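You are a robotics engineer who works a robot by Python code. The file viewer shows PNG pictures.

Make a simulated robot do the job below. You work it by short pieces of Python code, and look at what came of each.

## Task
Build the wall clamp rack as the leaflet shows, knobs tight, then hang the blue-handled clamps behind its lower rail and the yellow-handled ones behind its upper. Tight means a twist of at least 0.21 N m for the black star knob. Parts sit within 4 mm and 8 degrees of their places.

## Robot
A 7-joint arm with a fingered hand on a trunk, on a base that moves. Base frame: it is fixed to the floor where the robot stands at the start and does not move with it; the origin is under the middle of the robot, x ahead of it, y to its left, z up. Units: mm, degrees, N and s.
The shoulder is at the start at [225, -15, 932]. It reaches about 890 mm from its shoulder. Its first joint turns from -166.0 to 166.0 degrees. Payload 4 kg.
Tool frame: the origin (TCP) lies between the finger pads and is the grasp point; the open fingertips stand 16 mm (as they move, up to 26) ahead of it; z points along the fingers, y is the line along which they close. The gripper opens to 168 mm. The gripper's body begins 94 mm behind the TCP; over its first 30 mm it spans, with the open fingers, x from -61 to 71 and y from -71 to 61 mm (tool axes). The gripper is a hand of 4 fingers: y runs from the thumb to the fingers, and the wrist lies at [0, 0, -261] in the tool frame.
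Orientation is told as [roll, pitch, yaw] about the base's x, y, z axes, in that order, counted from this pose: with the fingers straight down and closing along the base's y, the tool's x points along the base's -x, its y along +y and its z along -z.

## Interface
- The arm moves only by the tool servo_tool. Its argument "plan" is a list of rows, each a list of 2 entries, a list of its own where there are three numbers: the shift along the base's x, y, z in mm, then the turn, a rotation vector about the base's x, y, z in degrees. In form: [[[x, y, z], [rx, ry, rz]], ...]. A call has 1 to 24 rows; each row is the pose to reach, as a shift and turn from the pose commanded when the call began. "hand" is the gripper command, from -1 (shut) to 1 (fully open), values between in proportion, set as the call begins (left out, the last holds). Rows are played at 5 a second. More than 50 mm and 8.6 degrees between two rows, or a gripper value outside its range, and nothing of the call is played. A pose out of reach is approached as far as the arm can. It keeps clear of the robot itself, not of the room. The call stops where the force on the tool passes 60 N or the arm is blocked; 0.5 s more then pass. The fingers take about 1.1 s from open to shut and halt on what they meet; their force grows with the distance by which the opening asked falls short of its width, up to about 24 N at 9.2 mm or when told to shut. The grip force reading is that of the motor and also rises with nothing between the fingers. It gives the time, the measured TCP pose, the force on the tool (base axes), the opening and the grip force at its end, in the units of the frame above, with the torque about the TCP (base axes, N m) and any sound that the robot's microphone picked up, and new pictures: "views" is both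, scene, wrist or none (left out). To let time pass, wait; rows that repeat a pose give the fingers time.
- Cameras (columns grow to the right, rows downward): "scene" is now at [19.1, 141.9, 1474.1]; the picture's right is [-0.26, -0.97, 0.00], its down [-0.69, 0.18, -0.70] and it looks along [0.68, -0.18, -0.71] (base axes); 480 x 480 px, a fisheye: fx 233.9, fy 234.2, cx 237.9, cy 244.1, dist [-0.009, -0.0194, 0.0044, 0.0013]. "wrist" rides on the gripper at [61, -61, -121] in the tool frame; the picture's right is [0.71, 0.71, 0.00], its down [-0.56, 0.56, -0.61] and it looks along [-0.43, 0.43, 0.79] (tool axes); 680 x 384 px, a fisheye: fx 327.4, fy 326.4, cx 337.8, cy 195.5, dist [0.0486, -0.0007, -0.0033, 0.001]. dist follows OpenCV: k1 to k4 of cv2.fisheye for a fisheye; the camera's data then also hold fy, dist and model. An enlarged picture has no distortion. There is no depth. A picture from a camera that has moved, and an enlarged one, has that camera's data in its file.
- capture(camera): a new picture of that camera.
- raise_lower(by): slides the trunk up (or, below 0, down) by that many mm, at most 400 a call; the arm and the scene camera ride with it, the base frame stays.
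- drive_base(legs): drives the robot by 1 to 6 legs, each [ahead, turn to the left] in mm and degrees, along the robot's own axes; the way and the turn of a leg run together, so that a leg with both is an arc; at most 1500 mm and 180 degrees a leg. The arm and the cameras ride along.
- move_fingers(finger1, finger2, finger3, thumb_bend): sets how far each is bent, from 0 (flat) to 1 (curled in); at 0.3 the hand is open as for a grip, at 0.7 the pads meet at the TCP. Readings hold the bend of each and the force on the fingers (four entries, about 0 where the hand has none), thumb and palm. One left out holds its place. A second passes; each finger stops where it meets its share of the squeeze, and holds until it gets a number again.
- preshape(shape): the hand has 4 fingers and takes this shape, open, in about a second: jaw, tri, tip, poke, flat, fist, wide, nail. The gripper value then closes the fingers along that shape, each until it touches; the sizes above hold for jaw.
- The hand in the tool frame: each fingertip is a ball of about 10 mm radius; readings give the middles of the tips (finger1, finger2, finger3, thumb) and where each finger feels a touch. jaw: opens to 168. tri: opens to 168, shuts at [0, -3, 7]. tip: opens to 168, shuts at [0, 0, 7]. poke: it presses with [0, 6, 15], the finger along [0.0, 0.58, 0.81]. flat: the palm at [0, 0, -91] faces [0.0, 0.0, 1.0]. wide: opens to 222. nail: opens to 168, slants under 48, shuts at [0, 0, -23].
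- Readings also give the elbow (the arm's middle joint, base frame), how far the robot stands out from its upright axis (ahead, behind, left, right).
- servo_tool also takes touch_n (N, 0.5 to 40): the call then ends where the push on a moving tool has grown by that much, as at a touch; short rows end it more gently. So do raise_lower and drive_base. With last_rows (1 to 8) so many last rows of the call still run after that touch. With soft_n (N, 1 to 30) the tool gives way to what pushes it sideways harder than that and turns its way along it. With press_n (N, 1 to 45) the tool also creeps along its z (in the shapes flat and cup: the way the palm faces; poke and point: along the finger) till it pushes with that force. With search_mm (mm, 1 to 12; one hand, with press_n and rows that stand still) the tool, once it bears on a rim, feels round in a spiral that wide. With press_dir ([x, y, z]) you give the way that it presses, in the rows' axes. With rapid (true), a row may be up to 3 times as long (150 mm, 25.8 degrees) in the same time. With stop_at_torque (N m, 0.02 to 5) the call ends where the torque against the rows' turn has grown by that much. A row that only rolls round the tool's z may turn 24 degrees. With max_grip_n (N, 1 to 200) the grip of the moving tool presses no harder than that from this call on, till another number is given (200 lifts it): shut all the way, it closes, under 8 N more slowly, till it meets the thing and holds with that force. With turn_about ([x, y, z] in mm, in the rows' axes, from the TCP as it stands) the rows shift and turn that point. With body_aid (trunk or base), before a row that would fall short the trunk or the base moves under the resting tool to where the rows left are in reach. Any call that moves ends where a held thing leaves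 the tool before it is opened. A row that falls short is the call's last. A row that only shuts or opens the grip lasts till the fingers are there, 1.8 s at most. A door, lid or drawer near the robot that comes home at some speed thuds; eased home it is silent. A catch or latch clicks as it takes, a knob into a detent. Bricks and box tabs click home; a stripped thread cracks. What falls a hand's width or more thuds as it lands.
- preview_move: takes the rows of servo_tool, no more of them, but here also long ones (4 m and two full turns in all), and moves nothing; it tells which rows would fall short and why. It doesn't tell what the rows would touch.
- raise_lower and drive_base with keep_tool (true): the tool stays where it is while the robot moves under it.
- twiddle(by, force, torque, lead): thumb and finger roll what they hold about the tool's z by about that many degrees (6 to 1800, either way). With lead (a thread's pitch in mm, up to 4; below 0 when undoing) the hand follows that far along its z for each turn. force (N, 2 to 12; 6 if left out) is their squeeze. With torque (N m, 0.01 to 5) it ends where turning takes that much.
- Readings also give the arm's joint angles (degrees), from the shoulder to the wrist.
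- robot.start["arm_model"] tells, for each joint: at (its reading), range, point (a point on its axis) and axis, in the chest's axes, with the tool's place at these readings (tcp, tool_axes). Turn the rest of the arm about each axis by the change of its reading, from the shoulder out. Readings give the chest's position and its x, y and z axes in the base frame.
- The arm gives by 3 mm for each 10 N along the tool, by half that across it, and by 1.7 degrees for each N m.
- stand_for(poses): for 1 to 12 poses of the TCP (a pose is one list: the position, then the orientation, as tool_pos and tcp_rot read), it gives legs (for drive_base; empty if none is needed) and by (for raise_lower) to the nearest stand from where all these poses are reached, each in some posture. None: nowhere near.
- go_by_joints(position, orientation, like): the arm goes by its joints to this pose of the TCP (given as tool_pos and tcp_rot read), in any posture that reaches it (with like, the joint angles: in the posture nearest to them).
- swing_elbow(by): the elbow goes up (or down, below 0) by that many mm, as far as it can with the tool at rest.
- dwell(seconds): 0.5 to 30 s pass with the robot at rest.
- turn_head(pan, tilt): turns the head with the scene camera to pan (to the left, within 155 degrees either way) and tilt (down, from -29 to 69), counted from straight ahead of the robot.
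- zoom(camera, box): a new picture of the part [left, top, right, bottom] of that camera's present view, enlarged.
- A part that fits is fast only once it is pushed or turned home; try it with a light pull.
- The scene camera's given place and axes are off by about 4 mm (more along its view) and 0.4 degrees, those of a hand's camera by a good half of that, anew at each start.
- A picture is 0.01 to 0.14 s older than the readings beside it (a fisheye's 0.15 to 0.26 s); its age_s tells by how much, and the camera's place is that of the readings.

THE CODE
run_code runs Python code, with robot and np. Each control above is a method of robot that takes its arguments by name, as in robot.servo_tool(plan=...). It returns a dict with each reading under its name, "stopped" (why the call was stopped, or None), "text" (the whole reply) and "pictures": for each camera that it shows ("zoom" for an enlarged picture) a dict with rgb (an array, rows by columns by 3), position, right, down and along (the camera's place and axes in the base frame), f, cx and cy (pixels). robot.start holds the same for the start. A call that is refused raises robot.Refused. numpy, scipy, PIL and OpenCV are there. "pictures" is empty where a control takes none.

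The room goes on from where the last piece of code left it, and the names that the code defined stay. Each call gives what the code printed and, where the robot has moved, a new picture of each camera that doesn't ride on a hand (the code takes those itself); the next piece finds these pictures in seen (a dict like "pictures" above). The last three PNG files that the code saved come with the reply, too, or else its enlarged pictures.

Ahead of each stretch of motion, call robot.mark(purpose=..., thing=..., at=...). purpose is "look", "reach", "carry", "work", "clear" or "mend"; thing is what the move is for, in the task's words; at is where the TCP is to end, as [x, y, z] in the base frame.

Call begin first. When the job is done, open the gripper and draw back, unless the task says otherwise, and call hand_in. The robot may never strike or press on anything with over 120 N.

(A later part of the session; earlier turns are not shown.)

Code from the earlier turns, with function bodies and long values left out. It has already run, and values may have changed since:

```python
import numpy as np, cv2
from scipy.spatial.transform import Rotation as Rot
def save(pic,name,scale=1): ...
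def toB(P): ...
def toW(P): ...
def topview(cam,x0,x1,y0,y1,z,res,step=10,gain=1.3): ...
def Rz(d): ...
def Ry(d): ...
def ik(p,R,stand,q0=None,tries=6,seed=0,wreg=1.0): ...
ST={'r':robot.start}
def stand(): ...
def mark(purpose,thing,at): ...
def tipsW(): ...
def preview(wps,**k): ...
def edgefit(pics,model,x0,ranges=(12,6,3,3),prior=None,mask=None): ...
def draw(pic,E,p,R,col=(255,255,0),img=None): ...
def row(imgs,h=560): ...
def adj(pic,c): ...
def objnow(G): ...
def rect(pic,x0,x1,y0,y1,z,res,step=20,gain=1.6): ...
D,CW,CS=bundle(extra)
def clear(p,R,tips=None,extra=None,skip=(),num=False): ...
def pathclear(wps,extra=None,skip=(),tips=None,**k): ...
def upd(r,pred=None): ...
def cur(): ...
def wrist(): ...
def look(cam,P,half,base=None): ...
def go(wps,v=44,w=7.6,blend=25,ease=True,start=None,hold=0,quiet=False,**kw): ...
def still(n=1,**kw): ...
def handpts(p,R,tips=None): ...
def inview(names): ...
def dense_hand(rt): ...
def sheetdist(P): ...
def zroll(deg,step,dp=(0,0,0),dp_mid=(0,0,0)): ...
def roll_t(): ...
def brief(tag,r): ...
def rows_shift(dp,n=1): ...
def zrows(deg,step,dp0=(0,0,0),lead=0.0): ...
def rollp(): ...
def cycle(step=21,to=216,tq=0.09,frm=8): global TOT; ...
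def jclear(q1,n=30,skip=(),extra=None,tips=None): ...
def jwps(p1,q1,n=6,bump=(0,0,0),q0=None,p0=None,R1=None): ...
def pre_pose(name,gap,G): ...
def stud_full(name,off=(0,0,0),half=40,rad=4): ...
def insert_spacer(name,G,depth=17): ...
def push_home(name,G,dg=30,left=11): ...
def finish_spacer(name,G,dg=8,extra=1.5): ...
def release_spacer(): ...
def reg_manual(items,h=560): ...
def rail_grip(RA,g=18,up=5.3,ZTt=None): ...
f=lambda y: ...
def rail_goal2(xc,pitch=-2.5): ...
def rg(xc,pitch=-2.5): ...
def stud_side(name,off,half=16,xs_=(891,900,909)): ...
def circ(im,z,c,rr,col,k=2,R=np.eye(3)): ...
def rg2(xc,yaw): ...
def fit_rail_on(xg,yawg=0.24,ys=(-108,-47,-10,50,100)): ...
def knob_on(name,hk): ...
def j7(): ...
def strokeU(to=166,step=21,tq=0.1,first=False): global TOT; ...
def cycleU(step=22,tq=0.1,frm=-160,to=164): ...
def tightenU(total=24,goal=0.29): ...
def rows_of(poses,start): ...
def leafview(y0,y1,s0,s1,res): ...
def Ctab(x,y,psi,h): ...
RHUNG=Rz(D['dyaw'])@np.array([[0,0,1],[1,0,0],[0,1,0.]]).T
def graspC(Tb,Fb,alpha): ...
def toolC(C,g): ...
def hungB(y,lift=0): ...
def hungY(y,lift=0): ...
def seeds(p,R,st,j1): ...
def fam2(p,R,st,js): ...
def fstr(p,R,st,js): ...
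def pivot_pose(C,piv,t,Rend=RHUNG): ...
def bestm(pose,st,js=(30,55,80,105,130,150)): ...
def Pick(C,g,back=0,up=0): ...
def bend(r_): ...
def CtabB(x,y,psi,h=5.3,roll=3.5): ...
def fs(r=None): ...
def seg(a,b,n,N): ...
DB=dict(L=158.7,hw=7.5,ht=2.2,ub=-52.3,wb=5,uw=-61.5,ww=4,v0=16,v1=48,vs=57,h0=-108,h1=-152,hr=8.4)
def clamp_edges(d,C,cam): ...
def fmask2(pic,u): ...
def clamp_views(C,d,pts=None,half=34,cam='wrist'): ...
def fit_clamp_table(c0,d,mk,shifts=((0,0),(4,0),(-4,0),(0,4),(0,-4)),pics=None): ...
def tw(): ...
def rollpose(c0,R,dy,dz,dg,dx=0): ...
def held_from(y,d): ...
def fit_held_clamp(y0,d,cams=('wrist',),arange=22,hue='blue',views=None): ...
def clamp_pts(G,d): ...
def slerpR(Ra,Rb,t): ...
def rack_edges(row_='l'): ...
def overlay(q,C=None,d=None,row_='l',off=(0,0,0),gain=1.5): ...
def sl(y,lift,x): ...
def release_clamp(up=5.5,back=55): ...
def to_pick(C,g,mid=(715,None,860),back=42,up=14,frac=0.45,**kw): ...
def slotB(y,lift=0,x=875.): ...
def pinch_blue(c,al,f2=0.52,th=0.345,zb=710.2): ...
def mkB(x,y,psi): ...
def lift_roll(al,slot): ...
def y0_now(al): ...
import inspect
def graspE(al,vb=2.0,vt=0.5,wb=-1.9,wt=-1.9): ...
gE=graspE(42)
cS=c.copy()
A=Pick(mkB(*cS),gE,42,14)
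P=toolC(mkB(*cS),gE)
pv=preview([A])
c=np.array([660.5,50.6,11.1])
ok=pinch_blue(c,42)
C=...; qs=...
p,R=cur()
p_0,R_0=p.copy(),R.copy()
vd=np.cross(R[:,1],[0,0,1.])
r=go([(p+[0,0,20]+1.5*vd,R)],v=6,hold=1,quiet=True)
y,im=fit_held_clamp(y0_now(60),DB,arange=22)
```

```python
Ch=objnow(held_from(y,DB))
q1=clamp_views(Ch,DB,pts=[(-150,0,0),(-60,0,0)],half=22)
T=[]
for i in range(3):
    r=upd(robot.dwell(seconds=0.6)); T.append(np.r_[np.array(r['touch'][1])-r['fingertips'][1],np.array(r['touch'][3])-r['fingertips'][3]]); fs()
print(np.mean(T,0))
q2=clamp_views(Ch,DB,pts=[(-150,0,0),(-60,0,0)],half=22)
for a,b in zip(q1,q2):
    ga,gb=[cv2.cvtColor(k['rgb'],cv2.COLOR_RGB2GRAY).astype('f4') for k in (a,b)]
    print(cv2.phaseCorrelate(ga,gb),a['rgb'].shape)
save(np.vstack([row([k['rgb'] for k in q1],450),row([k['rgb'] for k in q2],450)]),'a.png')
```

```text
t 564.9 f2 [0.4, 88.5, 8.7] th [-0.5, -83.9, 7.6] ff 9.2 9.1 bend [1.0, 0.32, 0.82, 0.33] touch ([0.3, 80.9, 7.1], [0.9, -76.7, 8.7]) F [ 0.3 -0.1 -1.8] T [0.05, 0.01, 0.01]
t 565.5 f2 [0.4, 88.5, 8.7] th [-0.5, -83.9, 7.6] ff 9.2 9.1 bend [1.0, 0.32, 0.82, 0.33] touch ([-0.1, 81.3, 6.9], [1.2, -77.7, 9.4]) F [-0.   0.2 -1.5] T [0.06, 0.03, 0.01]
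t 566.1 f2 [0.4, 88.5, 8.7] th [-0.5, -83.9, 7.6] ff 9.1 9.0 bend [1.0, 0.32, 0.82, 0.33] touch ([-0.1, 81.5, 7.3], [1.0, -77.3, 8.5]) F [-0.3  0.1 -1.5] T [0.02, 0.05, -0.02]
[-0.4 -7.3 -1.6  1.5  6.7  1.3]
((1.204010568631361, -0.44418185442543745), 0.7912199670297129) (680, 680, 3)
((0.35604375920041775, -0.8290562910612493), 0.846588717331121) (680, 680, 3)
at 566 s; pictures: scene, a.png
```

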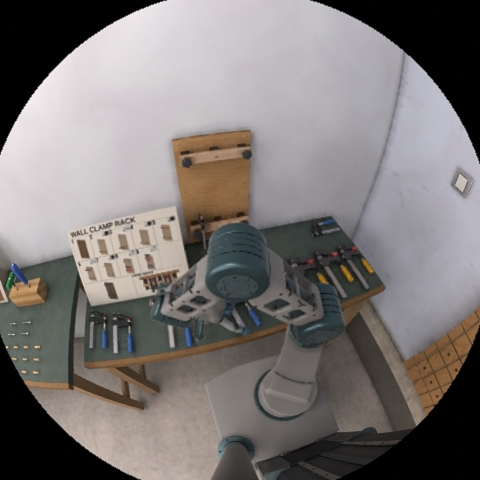

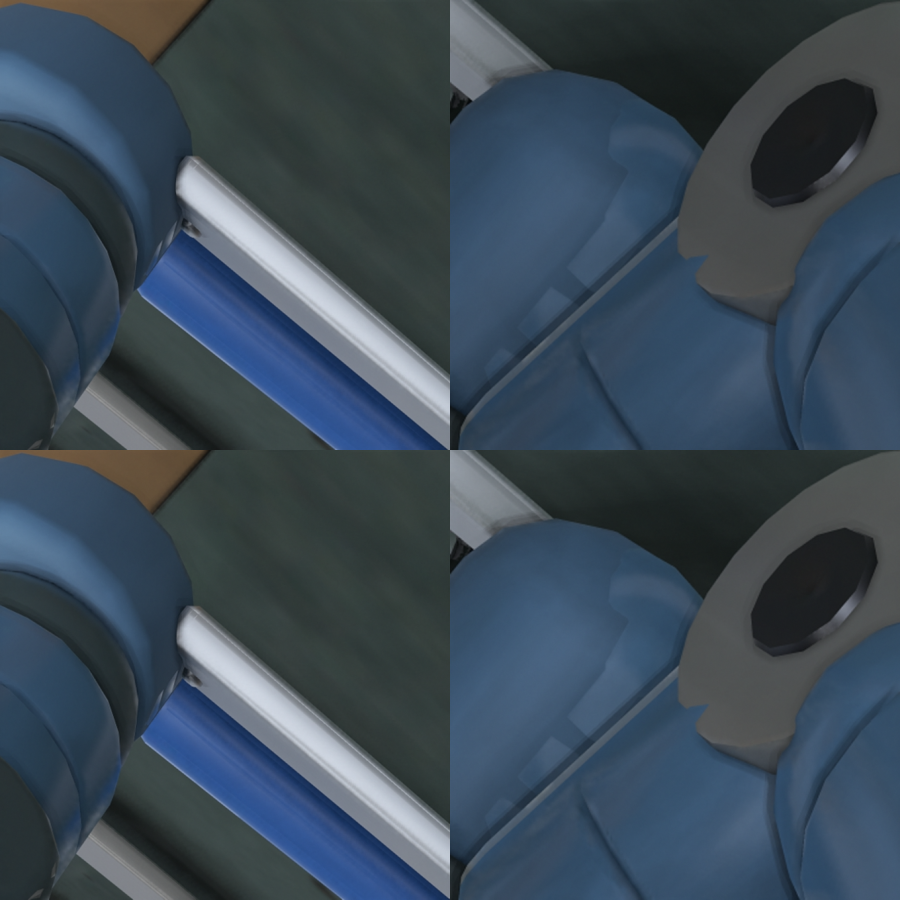

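```python
def lift_roll(al,slot,base=None,skip=0,stop=None,v=11,w=6):
    p,R=base or cur(); c0=p+R@[0,0,7]; vd=np.cross(R[:,1],[0,0,1.])
    def rp(dv,dz,dg,du=0):
        Rn=Rot.from_rotvec(R[:,1]*dg,degrees=True).as_matrix()@R; return c0+vd*dv+R[:,1]*du+[0,0,dz]-Rn@[0,0,7],Rn
    wps=[rp(1,14,0),rp(3,28,0),rp(7,40,6),rp(10,52,al*0.5),rp(12,66,al-2,5),rp(12,88,al+8,15)][skip:stop]
    mark('carry','blue-handled clamp',slotB(slot)[0]+[0,0,-80])
    pv=preview(wps,v=v,w=w,blend=6)
    if 'every row' not in pv['text']: return None
    r=go(wps,v=v,w=w,blend=6,hold=2,quiet=True); fs(); tw(); print(r['stopped'],np.round(r['joint angles'])); return r
r=lift_roll(42,46.5,base=(p_0,R_0),skip=1,v=9,w=5)
y,im=fit_held_clamp(y0_now(66),DB,arange=25); save(im,'a.png')
```

```text
14 rows; every row is in reach
fingertips at the last pose, as now bent (base frame): [[601.0, 78.0, 854.0], [675.0, 137.0, 796.0], [588.0, 115.0, 821.0], [511.0, 79.0, 797.0]]
t 567.3 f2 [0.2, 72.5, 12.9] th [0.1, -84.3, 6.7] ff 0.1 0.1 bend [1.0, 0.39, 0.82, 0.34] touch None F [-0.1 -1.2  0. ] T [0.04, -0.04, 0.01]
stopped in row 4: the held thing left the tool; the commanded pose is now the measured one [  40. -113.   32.  114.   43.   63.   26.]
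Traceback (most recent call last):
  File "code242", line 11, in <module>
    y,im=fit_held_clamp(y0_now(66),DB,arange=25); save(im,'a.png')
                        ~~~~~~^^^^
  File "code234", line 13, in y0_now
    tc=ST['r']['touch']; return np.array([0.5,7.5,1.0,7.0,(tc[1][1]+tc[3][1])/2+DB['L']/2,al])
       ~~~~~~~^^^^^^^^^
KeyError: 'touch'
at 567 s; pictures: scene
```

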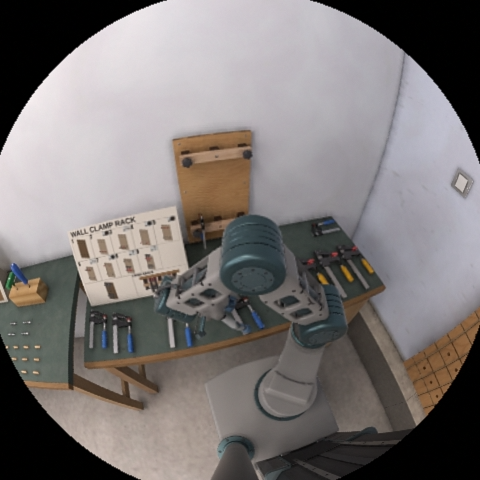

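```python
print(cur())
q=wrist(); 
save(row([look('scene',np.array([600,30,705.]),140)['rgb'],look('wrist',np.array([590,20,705.]),100)['rgb']],680),'a.png')
save(q['rgb'],'b.png')
```

```text
(array([583.4,  31.9, 749.1]), array([[-0.2,  1. ,  0.1],
       [ 0.8,  0.2, -0.6],
       [-0.6,  0. , -0.8]]))
at 567 s; pictures: a.png, b.png
```

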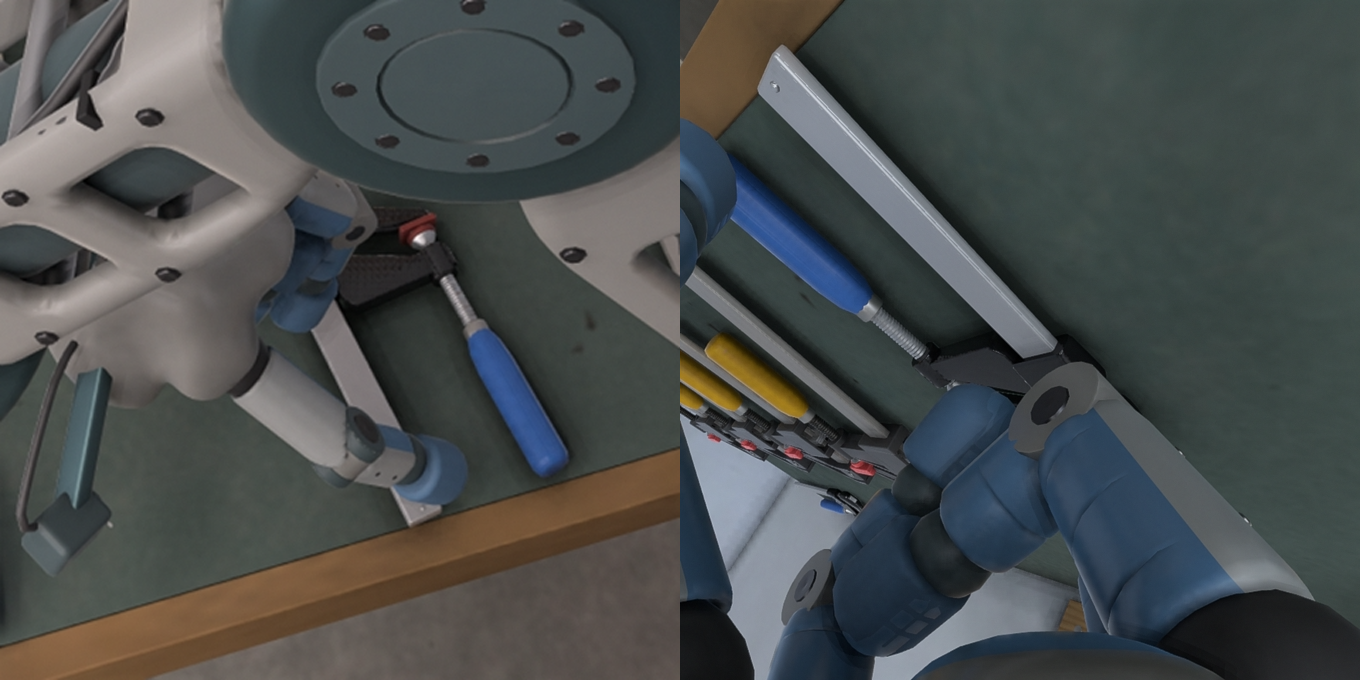

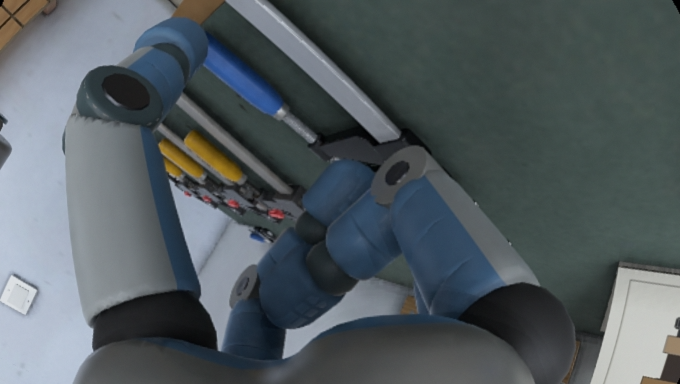

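```python
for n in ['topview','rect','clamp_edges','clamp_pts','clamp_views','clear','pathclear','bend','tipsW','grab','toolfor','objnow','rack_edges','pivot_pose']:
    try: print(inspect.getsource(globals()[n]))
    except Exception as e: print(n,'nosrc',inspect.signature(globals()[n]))
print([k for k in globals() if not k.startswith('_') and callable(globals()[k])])
im=topview('scene',585,685,170,275,709,8)
print(type(im), getattr(im,'shape',None)); save(im,'a.png')
```

```text
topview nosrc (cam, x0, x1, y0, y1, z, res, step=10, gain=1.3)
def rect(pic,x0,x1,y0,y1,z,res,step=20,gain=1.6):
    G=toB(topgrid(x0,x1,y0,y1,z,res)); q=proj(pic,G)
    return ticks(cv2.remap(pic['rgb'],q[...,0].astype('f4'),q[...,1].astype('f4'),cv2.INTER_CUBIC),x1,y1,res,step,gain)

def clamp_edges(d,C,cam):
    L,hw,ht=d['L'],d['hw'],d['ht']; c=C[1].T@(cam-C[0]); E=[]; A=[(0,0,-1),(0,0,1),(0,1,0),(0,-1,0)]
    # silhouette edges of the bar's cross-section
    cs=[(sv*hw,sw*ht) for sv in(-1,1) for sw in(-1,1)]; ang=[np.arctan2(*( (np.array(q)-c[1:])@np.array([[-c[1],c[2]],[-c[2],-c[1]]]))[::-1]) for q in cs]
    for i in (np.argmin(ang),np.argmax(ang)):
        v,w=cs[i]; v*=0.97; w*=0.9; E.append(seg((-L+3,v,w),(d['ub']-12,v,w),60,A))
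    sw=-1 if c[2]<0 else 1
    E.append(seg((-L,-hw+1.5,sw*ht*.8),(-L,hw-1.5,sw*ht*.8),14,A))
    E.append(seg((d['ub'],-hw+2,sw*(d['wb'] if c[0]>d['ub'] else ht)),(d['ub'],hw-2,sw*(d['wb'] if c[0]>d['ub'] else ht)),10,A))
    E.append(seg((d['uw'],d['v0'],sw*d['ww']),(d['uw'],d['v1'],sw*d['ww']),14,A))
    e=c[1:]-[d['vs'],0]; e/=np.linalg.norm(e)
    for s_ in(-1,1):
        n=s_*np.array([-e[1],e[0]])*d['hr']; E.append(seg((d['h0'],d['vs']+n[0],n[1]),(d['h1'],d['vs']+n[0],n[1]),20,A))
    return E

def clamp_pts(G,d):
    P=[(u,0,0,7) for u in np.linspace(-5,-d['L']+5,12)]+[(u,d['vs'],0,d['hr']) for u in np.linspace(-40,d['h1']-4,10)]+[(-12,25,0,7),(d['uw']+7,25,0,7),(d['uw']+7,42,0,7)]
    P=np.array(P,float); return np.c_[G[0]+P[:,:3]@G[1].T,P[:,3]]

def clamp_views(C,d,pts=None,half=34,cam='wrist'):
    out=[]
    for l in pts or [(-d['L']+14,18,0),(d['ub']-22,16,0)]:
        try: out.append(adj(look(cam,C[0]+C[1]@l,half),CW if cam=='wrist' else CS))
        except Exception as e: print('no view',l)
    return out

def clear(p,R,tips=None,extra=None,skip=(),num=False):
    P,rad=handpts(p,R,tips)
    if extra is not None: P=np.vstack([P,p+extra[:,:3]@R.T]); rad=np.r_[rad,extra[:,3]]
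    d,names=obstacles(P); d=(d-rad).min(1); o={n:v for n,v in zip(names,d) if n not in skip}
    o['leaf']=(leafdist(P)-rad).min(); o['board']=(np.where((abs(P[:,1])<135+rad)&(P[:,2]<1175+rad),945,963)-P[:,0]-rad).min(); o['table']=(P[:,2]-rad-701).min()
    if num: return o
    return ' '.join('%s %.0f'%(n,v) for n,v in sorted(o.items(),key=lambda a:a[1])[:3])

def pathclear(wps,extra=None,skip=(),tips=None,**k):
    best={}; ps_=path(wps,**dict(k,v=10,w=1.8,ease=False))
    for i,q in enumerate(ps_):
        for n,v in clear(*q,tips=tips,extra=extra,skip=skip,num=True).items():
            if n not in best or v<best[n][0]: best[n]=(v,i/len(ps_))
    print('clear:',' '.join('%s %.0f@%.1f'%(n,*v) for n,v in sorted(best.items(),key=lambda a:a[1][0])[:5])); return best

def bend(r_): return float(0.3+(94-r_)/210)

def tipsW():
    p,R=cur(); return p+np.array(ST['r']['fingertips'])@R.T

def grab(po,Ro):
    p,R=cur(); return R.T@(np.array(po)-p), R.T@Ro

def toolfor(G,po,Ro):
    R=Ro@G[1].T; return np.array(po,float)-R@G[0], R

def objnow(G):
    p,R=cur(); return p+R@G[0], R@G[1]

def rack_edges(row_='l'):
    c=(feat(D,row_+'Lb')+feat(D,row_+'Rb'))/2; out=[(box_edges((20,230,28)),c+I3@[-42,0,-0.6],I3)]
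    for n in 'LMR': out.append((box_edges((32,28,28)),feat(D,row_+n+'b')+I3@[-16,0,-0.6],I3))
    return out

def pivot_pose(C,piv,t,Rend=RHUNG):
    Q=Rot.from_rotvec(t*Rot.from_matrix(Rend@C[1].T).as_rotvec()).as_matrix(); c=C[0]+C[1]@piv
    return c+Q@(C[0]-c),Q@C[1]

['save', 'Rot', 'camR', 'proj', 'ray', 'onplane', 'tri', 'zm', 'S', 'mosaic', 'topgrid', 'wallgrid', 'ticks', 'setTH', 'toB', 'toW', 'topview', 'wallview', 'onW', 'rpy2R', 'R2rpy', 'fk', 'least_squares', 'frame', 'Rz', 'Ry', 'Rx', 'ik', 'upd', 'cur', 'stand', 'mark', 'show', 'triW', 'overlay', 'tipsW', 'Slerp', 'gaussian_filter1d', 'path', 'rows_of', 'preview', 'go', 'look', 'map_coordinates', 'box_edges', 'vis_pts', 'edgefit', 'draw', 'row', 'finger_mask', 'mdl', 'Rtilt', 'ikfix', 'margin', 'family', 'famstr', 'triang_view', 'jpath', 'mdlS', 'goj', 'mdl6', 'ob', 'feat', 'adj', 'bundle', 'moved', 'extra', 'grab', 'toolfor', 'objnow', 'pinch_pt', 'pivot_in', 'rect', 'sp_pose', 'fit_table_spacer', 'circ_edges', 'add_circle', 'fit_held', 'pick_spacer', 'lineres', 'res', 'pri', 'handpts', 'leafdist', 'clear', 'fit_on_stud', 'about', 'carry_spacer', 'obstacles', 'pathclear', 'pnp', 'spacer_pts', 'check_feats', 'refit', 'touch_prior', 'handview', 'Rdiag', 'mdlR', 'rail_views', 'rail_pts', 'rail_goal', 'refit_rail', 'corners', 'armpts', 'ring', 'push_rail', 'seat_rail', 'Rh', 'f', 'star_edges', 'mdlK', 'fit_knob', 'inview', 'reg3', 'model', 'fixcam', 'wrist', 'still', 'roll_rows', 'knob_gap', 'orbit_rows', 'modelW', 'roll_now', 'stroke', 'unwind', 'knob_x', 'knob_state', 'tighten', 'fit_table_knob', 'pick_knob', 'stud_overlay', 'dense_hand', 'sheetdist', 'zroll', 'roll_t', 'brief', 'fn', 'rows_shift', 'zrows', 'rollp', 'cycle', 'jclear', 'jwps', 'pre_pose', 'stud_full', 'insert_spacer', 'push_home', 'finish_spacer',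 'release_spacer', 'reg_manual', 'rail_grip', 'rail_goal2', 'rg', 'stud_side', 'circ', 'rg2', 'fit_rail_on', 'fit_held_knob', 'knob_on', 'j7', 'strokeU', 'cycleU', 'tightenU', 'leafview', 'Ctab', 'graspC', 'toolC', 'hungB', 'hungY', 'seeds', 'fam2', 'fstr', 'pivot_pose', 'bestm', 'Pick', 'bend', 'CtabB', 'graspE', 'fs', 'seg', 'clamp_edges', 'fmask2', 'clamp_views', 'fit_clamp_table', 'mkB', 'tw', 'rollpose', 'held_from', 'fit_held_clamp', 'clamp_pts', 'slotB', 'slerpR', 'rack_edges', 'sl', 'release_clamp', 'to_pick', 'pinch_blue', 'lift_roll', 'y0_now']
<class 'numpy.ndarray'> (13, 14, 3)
at 567 s; pictures: a.png
```

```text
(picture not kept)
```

```python
ims=[]
for (x,y_) in [(666,252),(678,455)]:
    q=adj(look('scene',np.array([x-35,y_-30,708.]),60),CS)
    ims.append(rect(q,x-100,x+12,y_-85,y_+20,710,0.15,step=10))
save(row(ims,740),'a.png')
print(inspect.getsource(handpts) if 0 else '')
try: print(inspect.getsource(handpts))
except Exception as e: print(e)
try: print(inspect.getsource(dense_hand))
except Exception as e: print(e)
```

```text
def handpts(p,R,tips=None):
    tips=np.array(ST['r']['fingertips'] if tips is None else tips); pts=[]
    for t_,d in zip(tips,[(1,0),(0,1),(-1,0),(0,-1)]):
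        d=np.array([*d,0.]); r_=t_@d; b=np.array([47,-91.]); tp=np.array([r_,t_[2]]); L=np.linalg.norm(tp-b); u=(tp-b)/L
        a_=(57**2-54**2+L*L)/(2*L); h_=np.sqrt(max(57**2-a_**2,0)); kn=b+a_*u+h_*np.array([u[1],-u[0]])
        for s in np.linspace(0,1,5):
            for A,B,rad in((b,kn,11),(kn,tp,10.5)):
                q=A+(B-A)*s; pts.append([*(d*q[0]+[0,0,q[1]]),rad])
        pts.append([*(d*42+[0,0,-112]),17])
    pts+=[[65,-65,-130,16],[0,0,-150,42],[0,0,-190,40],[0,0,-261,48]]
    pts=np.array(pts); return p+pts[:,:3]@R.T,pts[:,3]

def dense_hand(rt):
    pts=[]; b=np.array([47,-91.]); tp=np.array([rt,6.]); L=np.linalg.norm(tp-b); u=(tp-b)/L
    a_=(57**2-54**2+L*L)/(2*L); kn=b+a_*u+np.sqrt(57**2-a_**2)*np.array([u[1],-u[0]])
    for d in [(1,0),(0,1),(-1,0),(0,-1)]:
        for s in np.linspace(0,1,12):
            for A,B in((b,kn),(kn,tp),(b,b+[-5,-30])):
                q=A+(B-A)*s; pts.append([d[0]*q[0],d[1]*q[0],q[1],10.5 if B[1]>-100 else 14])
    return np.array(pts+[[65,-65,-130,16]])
at 567 s; pictures: a.png
```

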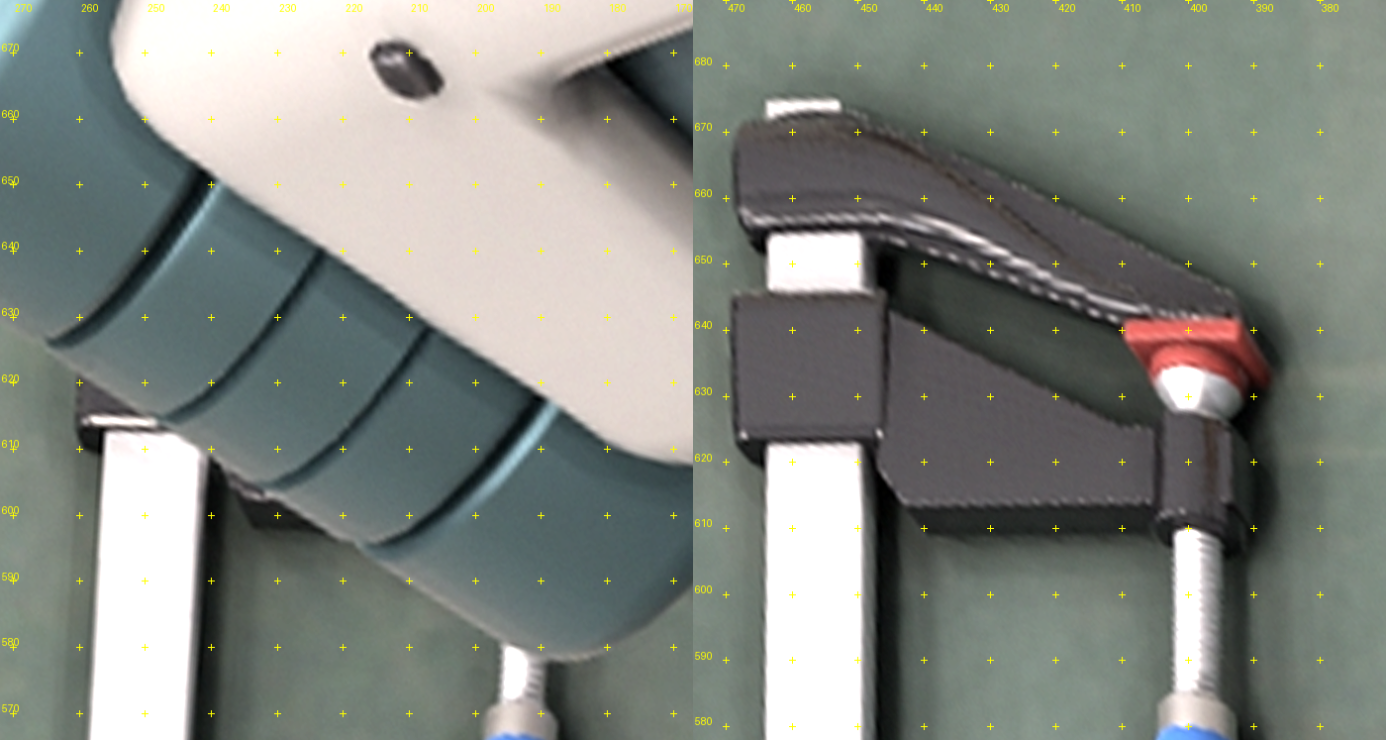

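```python
c0=(652,45,10)
c,im=fit_clamp_table(c0,DB,mkB,shifts=((0,0),(5,0),(-5,0),(0,6),(0,-6))); save(im,'a.png')
def graspH(al,vb=20.5,vt=32,wb=-3.3,wt=-3.3,zt=15.5,rr=8.5):
    ut=-2-0.49*(vt-6); Tb=np.array([-62.8-rr,vb,wb]); Fb=np.array([ut+rr*0.9,vt+rr*0.44,wt])
    p,R=graspC(Tb,Fb,al); return p+(7-zt)*R[:,2],R
def hangB(y,lift=0,xt=881.,tilt=7,yaw=0,vb=20.5):
    """clamp pose with the thumb's ball (u=-71.3,v=vb) at X'=xt; lift 0 = web on the rail's front edge"""
    R=Rz(yaw)@Ry(-tilt)@RHUNG; t=np.radians(tilt)
    zt=834.6-8.5/np.cos(t)-(892.6-xt)*np.tan(t)+lift
    return np.array([xt-y*np.radians(D['dyaw']),y,zt])-R@[-71.3,vb,0],R
print(RHUNG,D['dyaw'])
tipsH=np.array([ST['r']['fingertips'][0],[0,33,15.5],ST['r']['fingertips'][2],[0,-33,15.5]]); print(tipsH)
for al in (38,42,46):
    g=graspH(al); print(al,np.round(g[0],1),np.round(g[1],2).tolist())
    P=toolC(mkB(*c),g); print(' pick',P[0],clear(*P,tips=tipsH))
    for y_ in (46.5,27,-22,-41,-56):
        H=toolC(hangB(y_),g); print(' hang',y_,H[0],clear(*H,tips=tipsH))
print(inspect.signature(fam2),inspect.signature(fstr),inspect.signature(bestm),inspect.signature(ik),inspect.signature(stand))
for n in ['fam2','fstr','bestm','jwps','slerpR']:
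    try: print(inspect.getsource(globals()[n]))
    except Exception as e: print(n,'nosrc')
```

```text
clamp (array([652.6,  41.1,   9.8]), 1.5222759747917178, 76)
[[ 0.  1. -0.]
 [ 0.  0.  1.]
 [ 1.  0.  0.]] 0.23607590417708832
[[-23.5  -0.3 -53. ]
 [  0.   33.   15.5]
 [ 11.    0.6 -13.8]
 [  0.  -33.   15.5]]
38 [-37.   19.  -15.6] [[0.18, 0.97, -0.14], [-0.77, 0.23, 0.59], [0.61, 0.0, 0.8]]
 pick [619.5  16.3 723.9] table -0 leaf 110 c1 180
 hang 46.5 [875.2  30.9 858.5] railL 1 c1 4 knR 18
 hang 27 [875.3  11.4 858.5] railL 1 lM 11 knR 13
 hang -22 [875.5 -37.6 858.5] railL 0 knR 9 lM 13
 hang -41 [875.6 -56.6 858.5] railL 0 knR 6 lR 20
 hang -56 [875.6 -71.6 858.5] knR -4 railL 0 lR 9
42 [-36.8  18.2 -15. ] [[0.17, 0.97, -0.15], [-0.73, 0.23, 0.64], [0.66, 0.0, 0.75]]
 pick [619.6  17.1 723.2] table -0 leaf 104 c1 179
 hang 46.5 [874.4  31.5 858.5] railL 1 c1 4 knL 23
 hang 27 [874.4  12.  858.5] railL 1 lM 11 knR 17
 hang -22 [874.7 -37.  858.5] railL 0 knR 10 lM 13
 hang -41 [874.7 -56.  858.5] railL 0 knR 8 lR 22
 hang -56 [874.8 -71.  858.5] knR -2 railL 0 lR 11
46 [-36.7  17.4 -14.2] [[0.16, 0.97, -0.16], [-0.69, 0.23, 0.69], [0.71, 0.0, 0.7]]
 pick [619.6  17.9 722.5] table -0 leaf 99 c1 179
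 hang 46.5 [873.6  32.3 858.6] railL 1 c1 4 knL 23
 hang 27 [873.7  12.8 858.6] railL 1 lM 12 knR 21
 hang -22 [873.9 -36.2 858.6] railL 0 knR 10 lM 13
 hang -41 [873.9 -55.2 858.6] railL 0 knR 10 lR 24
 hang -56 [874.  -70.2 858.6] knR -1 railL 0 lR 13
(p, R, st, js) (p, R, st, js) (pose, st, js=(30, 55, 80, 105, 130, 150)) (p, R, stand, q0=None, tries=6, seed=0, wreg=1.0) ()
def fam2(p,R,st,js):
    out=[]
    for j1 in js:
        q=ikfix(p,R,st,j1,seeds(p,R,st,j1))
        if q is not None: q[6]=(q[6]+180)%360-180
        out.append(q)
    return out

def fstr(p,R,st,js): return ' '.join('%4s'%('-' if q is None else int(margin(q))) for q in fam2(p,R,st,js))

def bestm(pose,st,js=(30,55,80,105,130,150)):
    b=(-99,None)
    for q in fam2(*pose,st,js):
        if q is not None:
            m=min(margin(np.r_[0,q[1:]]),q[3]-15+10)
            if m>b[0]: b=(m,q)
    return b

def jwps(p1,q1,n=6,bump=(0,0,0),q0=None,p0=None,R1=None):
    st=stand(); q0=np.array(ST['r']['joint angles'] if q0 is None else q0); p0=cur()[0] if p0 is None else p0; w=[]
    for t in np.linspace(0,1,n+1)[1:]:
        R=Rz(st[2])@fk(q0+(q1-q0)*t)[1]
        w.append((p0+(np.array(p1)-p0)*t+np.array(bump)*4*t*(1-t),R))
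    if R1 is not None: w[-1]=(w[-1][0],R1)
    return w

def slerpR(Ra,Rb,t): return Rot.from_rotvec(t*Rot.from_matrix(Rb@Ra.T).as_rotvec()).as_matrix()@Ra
at 567 s; pictures: a.png
```

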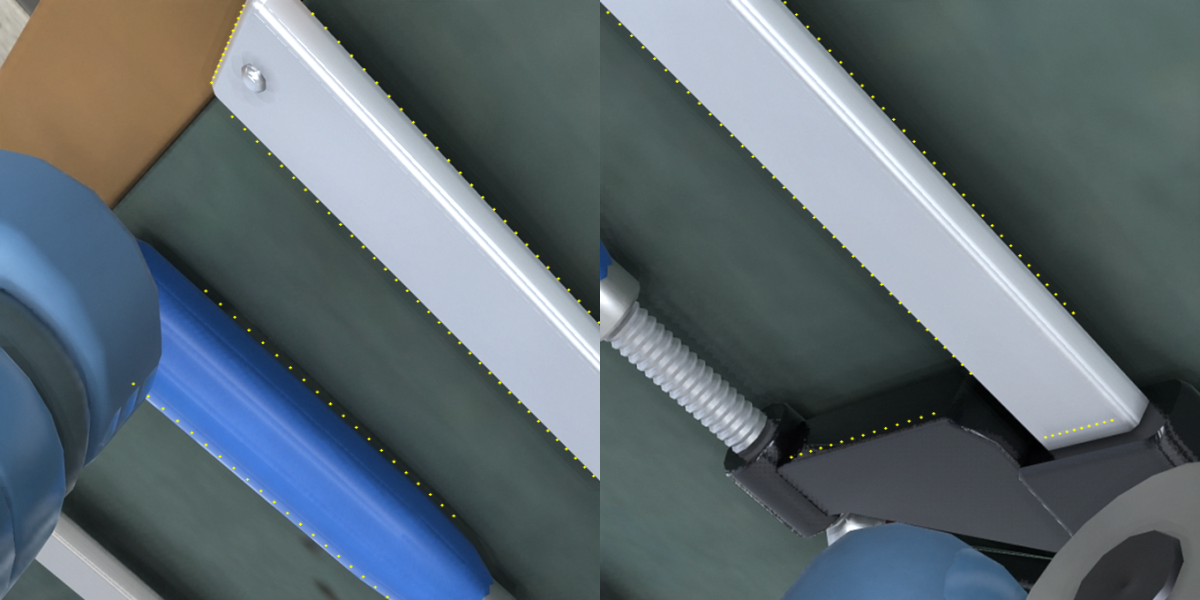

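```python
DB['uw']=-62.6; DB['ub']=-53.3
def mkB4(x,y,psi,dh):
    p,R=mkB(x,y,psi); return p+[0,0,dh],R
def joint_fit(c0,d,mk,pics,prior=None,ranges=(14,7,4,3)):
    """each picture with the silhouette edges seen from its own camera; least squares on edge offsets"""
    c=np.array(c0,float)
    for rg_ in ranges:
        obs=[]
        for k,q in enumerate(pics):
            C=mk(*c); cam=toW(q['position']); im=cv2.GaussianBlur(q['rgb'].astype('f4'),(0,0),1.5)
            E=clamp_edges(d,C,cam)
            for ie,e in enumerate(E):
                obs.append((k,ie,e))
        break
    return obs
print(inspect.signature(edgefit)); 
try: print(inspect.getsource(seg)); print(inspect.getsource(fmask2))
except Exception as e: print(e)
print(type(clamp_edges(DB,mkB(*c),np.array([0,0,1500.]))[0]), np.shape(clamp_edges(DB,mkB(*c),np.array([0,0,1500.]))[0][0]))
C=mkB(*c)
qs=[adj(look('scene',C[0]+C[1]@np.array(pt),50),CS) for pt in [(-120,25,0)]]
cS,im=fit_clamp_table(c,DB,mkB,pics=qs,shifts=((0,0),)); 
cS2,im2=fit_clamp_table(c,DB,lambda *a:mkB4(*a,-1),pics=qs,shifts=((0,0),))
qw=clamp_views(C,DB)
for dh in (0,-1,-2): cW,im3=fit_clamp_table(c,DB,lambda *a:mkB4(*a,dh),pics=qw,shifts=((0,0),(0,-3)))
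save(im2,'a.png'); save(im3,'b.png')
```

```text
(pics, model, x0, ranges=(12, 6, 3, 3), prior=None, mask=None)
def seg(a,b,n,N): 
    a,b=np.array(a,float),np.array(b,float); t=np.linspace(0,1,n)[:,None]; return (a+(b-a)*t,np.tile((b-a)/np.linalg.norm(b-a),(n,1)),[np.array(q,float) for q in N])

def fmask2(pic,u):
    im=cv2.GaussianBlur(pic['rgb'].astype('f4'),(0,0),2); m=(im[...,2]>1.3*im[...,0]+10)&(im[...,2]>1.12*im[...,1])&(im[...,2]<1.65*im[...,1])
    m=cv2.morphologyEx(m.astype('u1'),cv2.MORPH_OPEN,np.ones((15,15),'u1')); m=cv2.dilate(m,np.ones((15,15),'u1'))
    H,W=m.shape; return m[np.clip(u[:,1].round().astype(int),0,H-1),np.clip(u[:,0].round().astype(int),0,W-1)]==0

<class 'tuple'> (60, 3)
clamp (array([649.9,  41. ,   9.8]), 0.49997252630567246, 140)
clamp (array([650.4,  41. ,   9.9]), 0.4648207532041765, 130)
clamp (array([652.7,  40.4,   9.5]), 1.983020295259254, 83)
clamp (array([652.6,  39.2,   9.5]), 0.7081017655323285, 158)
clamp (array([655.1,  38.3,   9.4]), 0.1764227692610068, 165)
at 567 s; pictures: a.png, b.png
```

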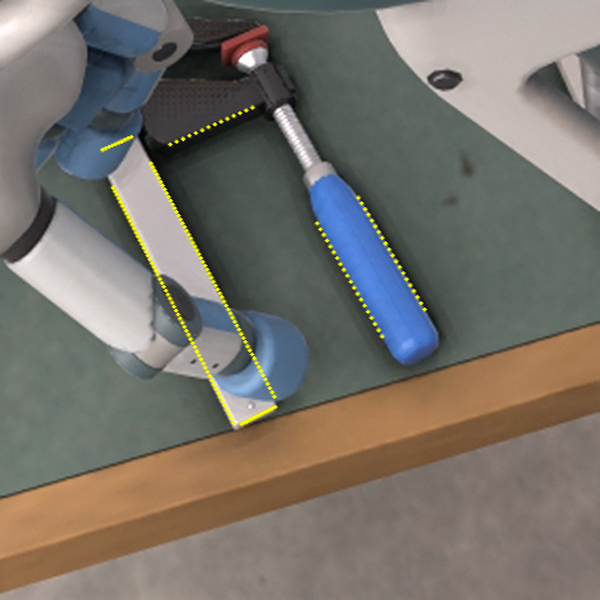

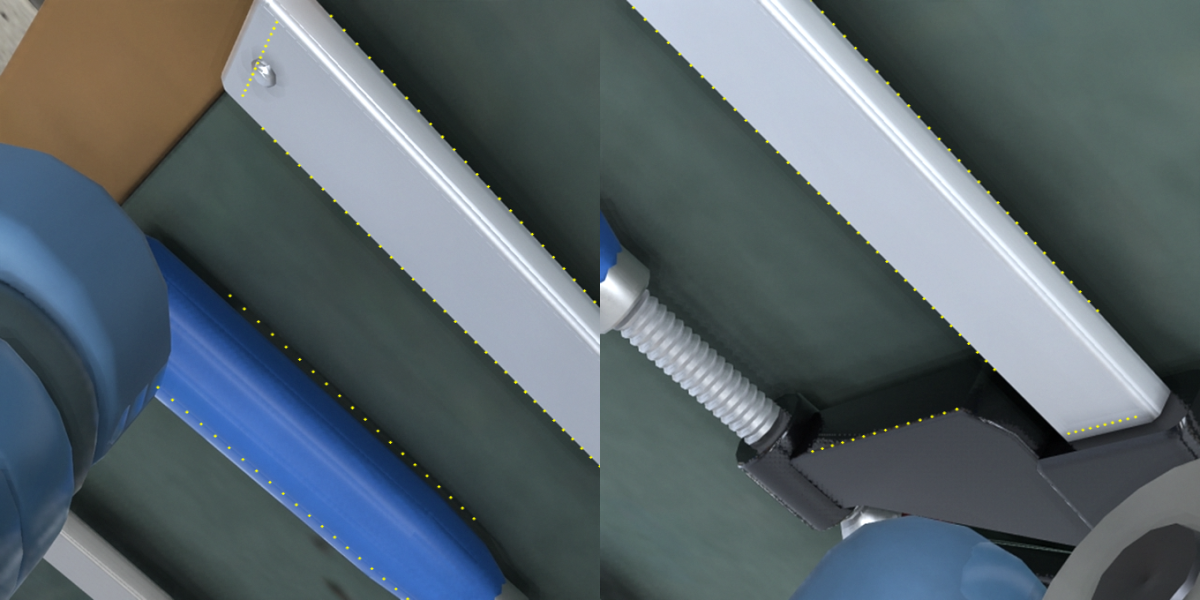

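```python
c=np.array([652.3,40.2,9.6]); C=mkB4(*c,-1)
mark('mend','blue-handled clamp',toolC(C,graspH(43))[0])
r=upd(robot.move_fingers(finger2=bend(43),thumb_bend=bend(41),finger3=bend(32))); print(r['fingertips'],r['bend'])
gH=graspH(43,zt=(r['fingertips'][1][2]+r['fingertips'][3][2])/2-0.4); P=toolC(C,gH)
A=(P[0]+[0,0,16]+1.5*C[1][:,1],P[1])
pathclear([A]); r=go([A],v=25,w=6,hold=2,quiet=True); fs(); print(r['joint angles'])
for t in tipsW(): print(C[1].T@(t-C[0]),t)
q=wrist(); save(q['rgb'],'b.png')
qs=clamp_views(C,DB,pts=[(-75,15,0),(-20,25,0)],half=34)
save(row([draw(k,clamp_edges(DB,C,toW(k['position'])),*C) for k in qs],600),'a.png')
```

```text
[[-23.5, -0.3, -53.0], [-0.6, 58.3, 11.4], [-19.2, -0.2, 4.4], [-0.1, -40.1, 7.5]] [1.0, 0.46, 0.67, 0.55]
clear: table 13@0.9 leaf 111@0.9 c1 160@0.9 knL 177@0.9 lL 190@0.9
t 569.8 f2 [-0.2, 42.9, 6.3] th [-0.1, -40.1, 7.5] ff 0.1 0.1 bend [1.0, 0.54, 0.59, 0.55] touch None F [ 0.8  0.6 -0.2] T [-0.01, -0.01, 0.0]
[35.8, -97.7, 41.3, 105.0, 47.5, 67.2, 25.4]
[-34.    6.1 -80.9] [620.6  29.3 788. ]
[  2.8  38.2 -21.4] [661.6   3.2 728.4]
[-45.1  51.8 -41.6] [616.8 -18.  749.3]
[-78.2  20.  -20.5] [578.7   7.6 728.3]
at 570 s; pictures: scene, b.png, a.png
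```

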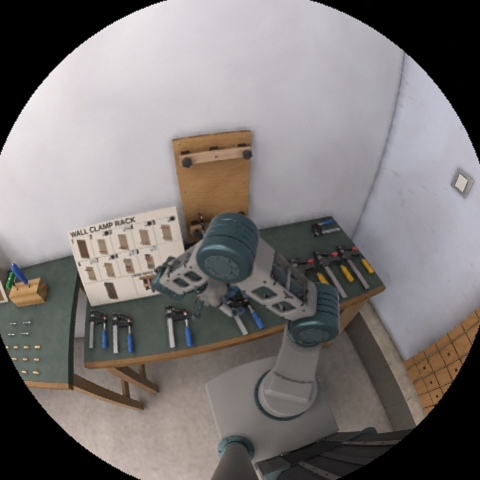

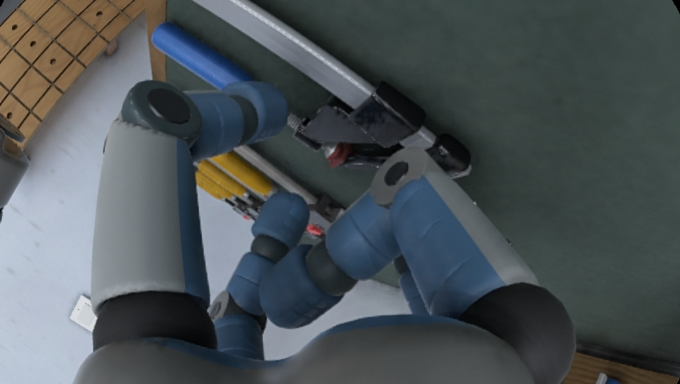

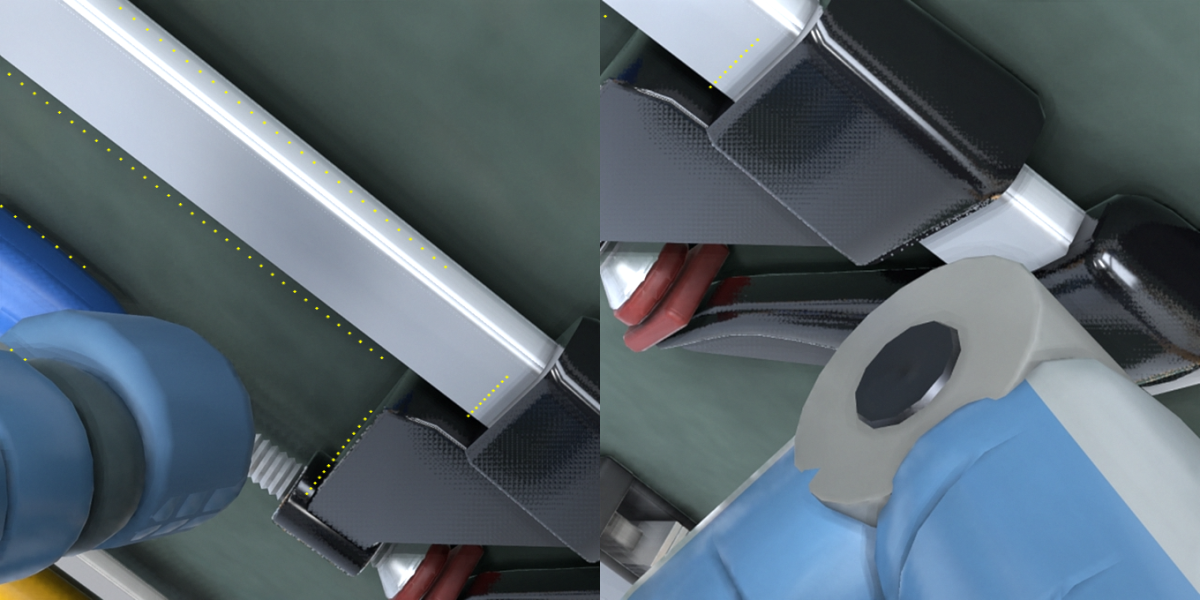

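```python
def graspH(al,vb=20.5,vt=32,wb=-3.3,wt=-3.3,zt=7,rr=8.5):
    ut=-2-0.49*(vt-6); Tb=np.array([-62.8-rr,vb,wb]); Fb=np.array([ut+rr*0.9,vt+rr*0.44,wt])
    p,R=graspC(Tb,Fb,al); return p+(7-zt)*R[:,2],R
c=np.array([653.3,40.6,9.6]); C=mkB4(*c,-1); gH=graspH(43); P=toolC(C,gH)
print(P[0]+7*P[1][:,2])
p,R=cur()
dz=[8,4,2.2,1.2,0.4,-0.4,-1.2,-2]
poses=[(P[0]+[0,0,z]+C[1][:,1]*max(0,(z-2)*0.15),P[1]) for z in dz]
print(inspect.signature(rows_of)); 
r=go([poses[0],poses[2]],v=14,blend=2,quiet=True,hold=1); fs()
for t in tipsW(): print(C[1].T@(t-C[0]),t)
qs=clamp_views(C,DB,pts=[(-72,15,0),(-20,25,0)],half=28)
save(row([draw(k,clamp_edges(DB,C,toW(k['position'])),*C) for k in qs],600),'a.png')
```

```text
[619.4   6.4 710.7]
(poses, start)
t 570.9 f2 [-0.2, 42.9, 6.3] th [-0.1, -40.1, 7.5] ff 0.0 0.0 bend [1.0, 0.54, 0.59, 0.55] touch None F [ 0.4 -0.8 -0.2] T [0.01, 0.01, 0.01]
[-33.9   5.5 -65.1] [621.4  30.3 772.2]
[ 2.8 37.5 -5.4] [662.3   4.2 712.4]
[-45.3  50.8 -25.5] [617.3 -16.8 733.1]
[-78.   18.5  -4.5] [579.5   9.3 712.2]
at 571 s; pictures: scene, a.png
```

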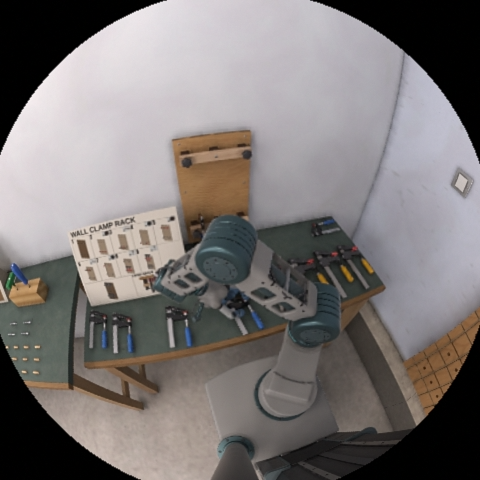

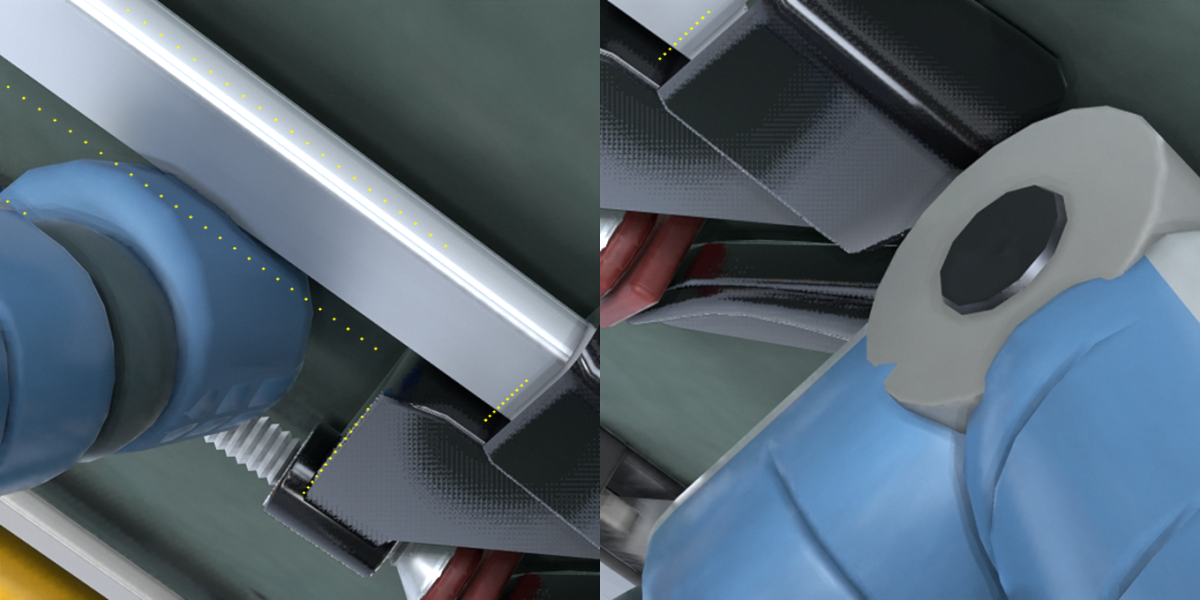

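```python
r=upd(robot.servo_tool(plan=[[[0,0,-0.7*i],[0,0,0]] for i in range(1,8)],touch_n=1.5)); print(r['stopped']); r=still(2); fs(); tw()
for t in tipsW(): print(C[1].T@(t-C[0]),t)
qs=clamp_views(C,DB,pts=[(-72,15,0),(-20,25,0)],half=28)
save(row([draw(k,clamp_edges(DB,C,toW(k['position'])),*C) for k in qs],600),'a.png')
```

```text
stopped in row 3: the force on the tool changed by as much as was asked; the commanded pose now lies on the row's line, as far along as the tool got
t 572.5 f2 [-0.2, 42.7, 7.1] th [-0.1, -40.1, 7.5] ff 0.6 0.0 bend [1.0, 0.54, 0.59, 0.55] touch ([5.4, 46.2, 17.7], None) F [-0.3  0.1  1. ] T [-0.04, -0.05, 0.01]
   f2 contact-centre (W) [  3.2  -3.3 -11.6] at [665.3   1.2 699.6]
[-33.9   4.6 -64.3] [621.3  31.1 771.4]
[ 2.6 37.1 -4.2] [662.1   4.5 711.2]
[-45.2  50.  -24.7] [617.3 -15.9 732.4]
[-77.9  17.8  -3.6] [579.5  10.1 711.4]
at 573 s; pictures: scene, a.png
```

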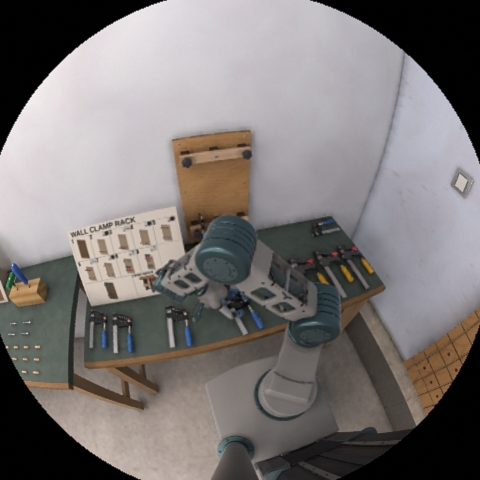

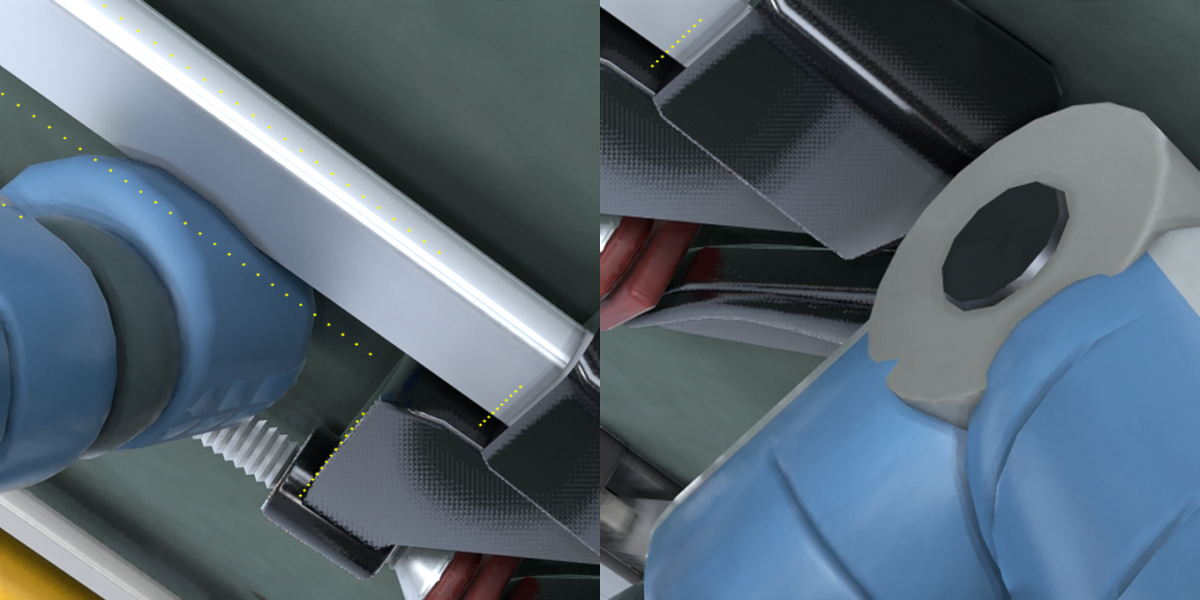

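```python
p,R=cur(); d=toB(-3.0*C[1][:,1])
r=upd(robot.servo_tool(plan=[[list(d*0.5),[0,0,0]],[list(d),[0,0,0]],[list(d),[0,0,0]],[list(d),[0,0,0]]])); fs(); tw()
for t in tipsW(): print(C[1].T@(t-C[0]),t)
qs=clamp_views(C,DB,pts=[(-72,15,0),(-20,25,0)],half=28)
save(row([draw(k,clamp_edges(DB,C,toW(k['position'])),*C) for k in qs],600),'a.png')
```

```text
t 573.8 f2 [-0.2, 42.7, 7.1] th [0.1, -40.3, 7.2] ff 0.6 0.3 bend [1.0, 0.54, 0.59, 0.56] touch ([6.3, 46.8, 17.9], None) F [ 0.2 -0.2  1.6] T [0.03, -0.0, 0.02]
   f2 contact-centre (W) [  3.8  -2.8 -12.4] at [665.2   3.1 698.6]
[-34.3   3.1 -64.2] [620.7  32.5 771.3]
[ 2.1 35.6 -4. ] [661.4   5.9 711. ]
[-45.7  48.4 -24.6] [616.6 -14.5 732.2]
[-78.5  15.8  -3.6] [578.6  12.  711.4]
at 574 s; pictures: scene, a.png
```

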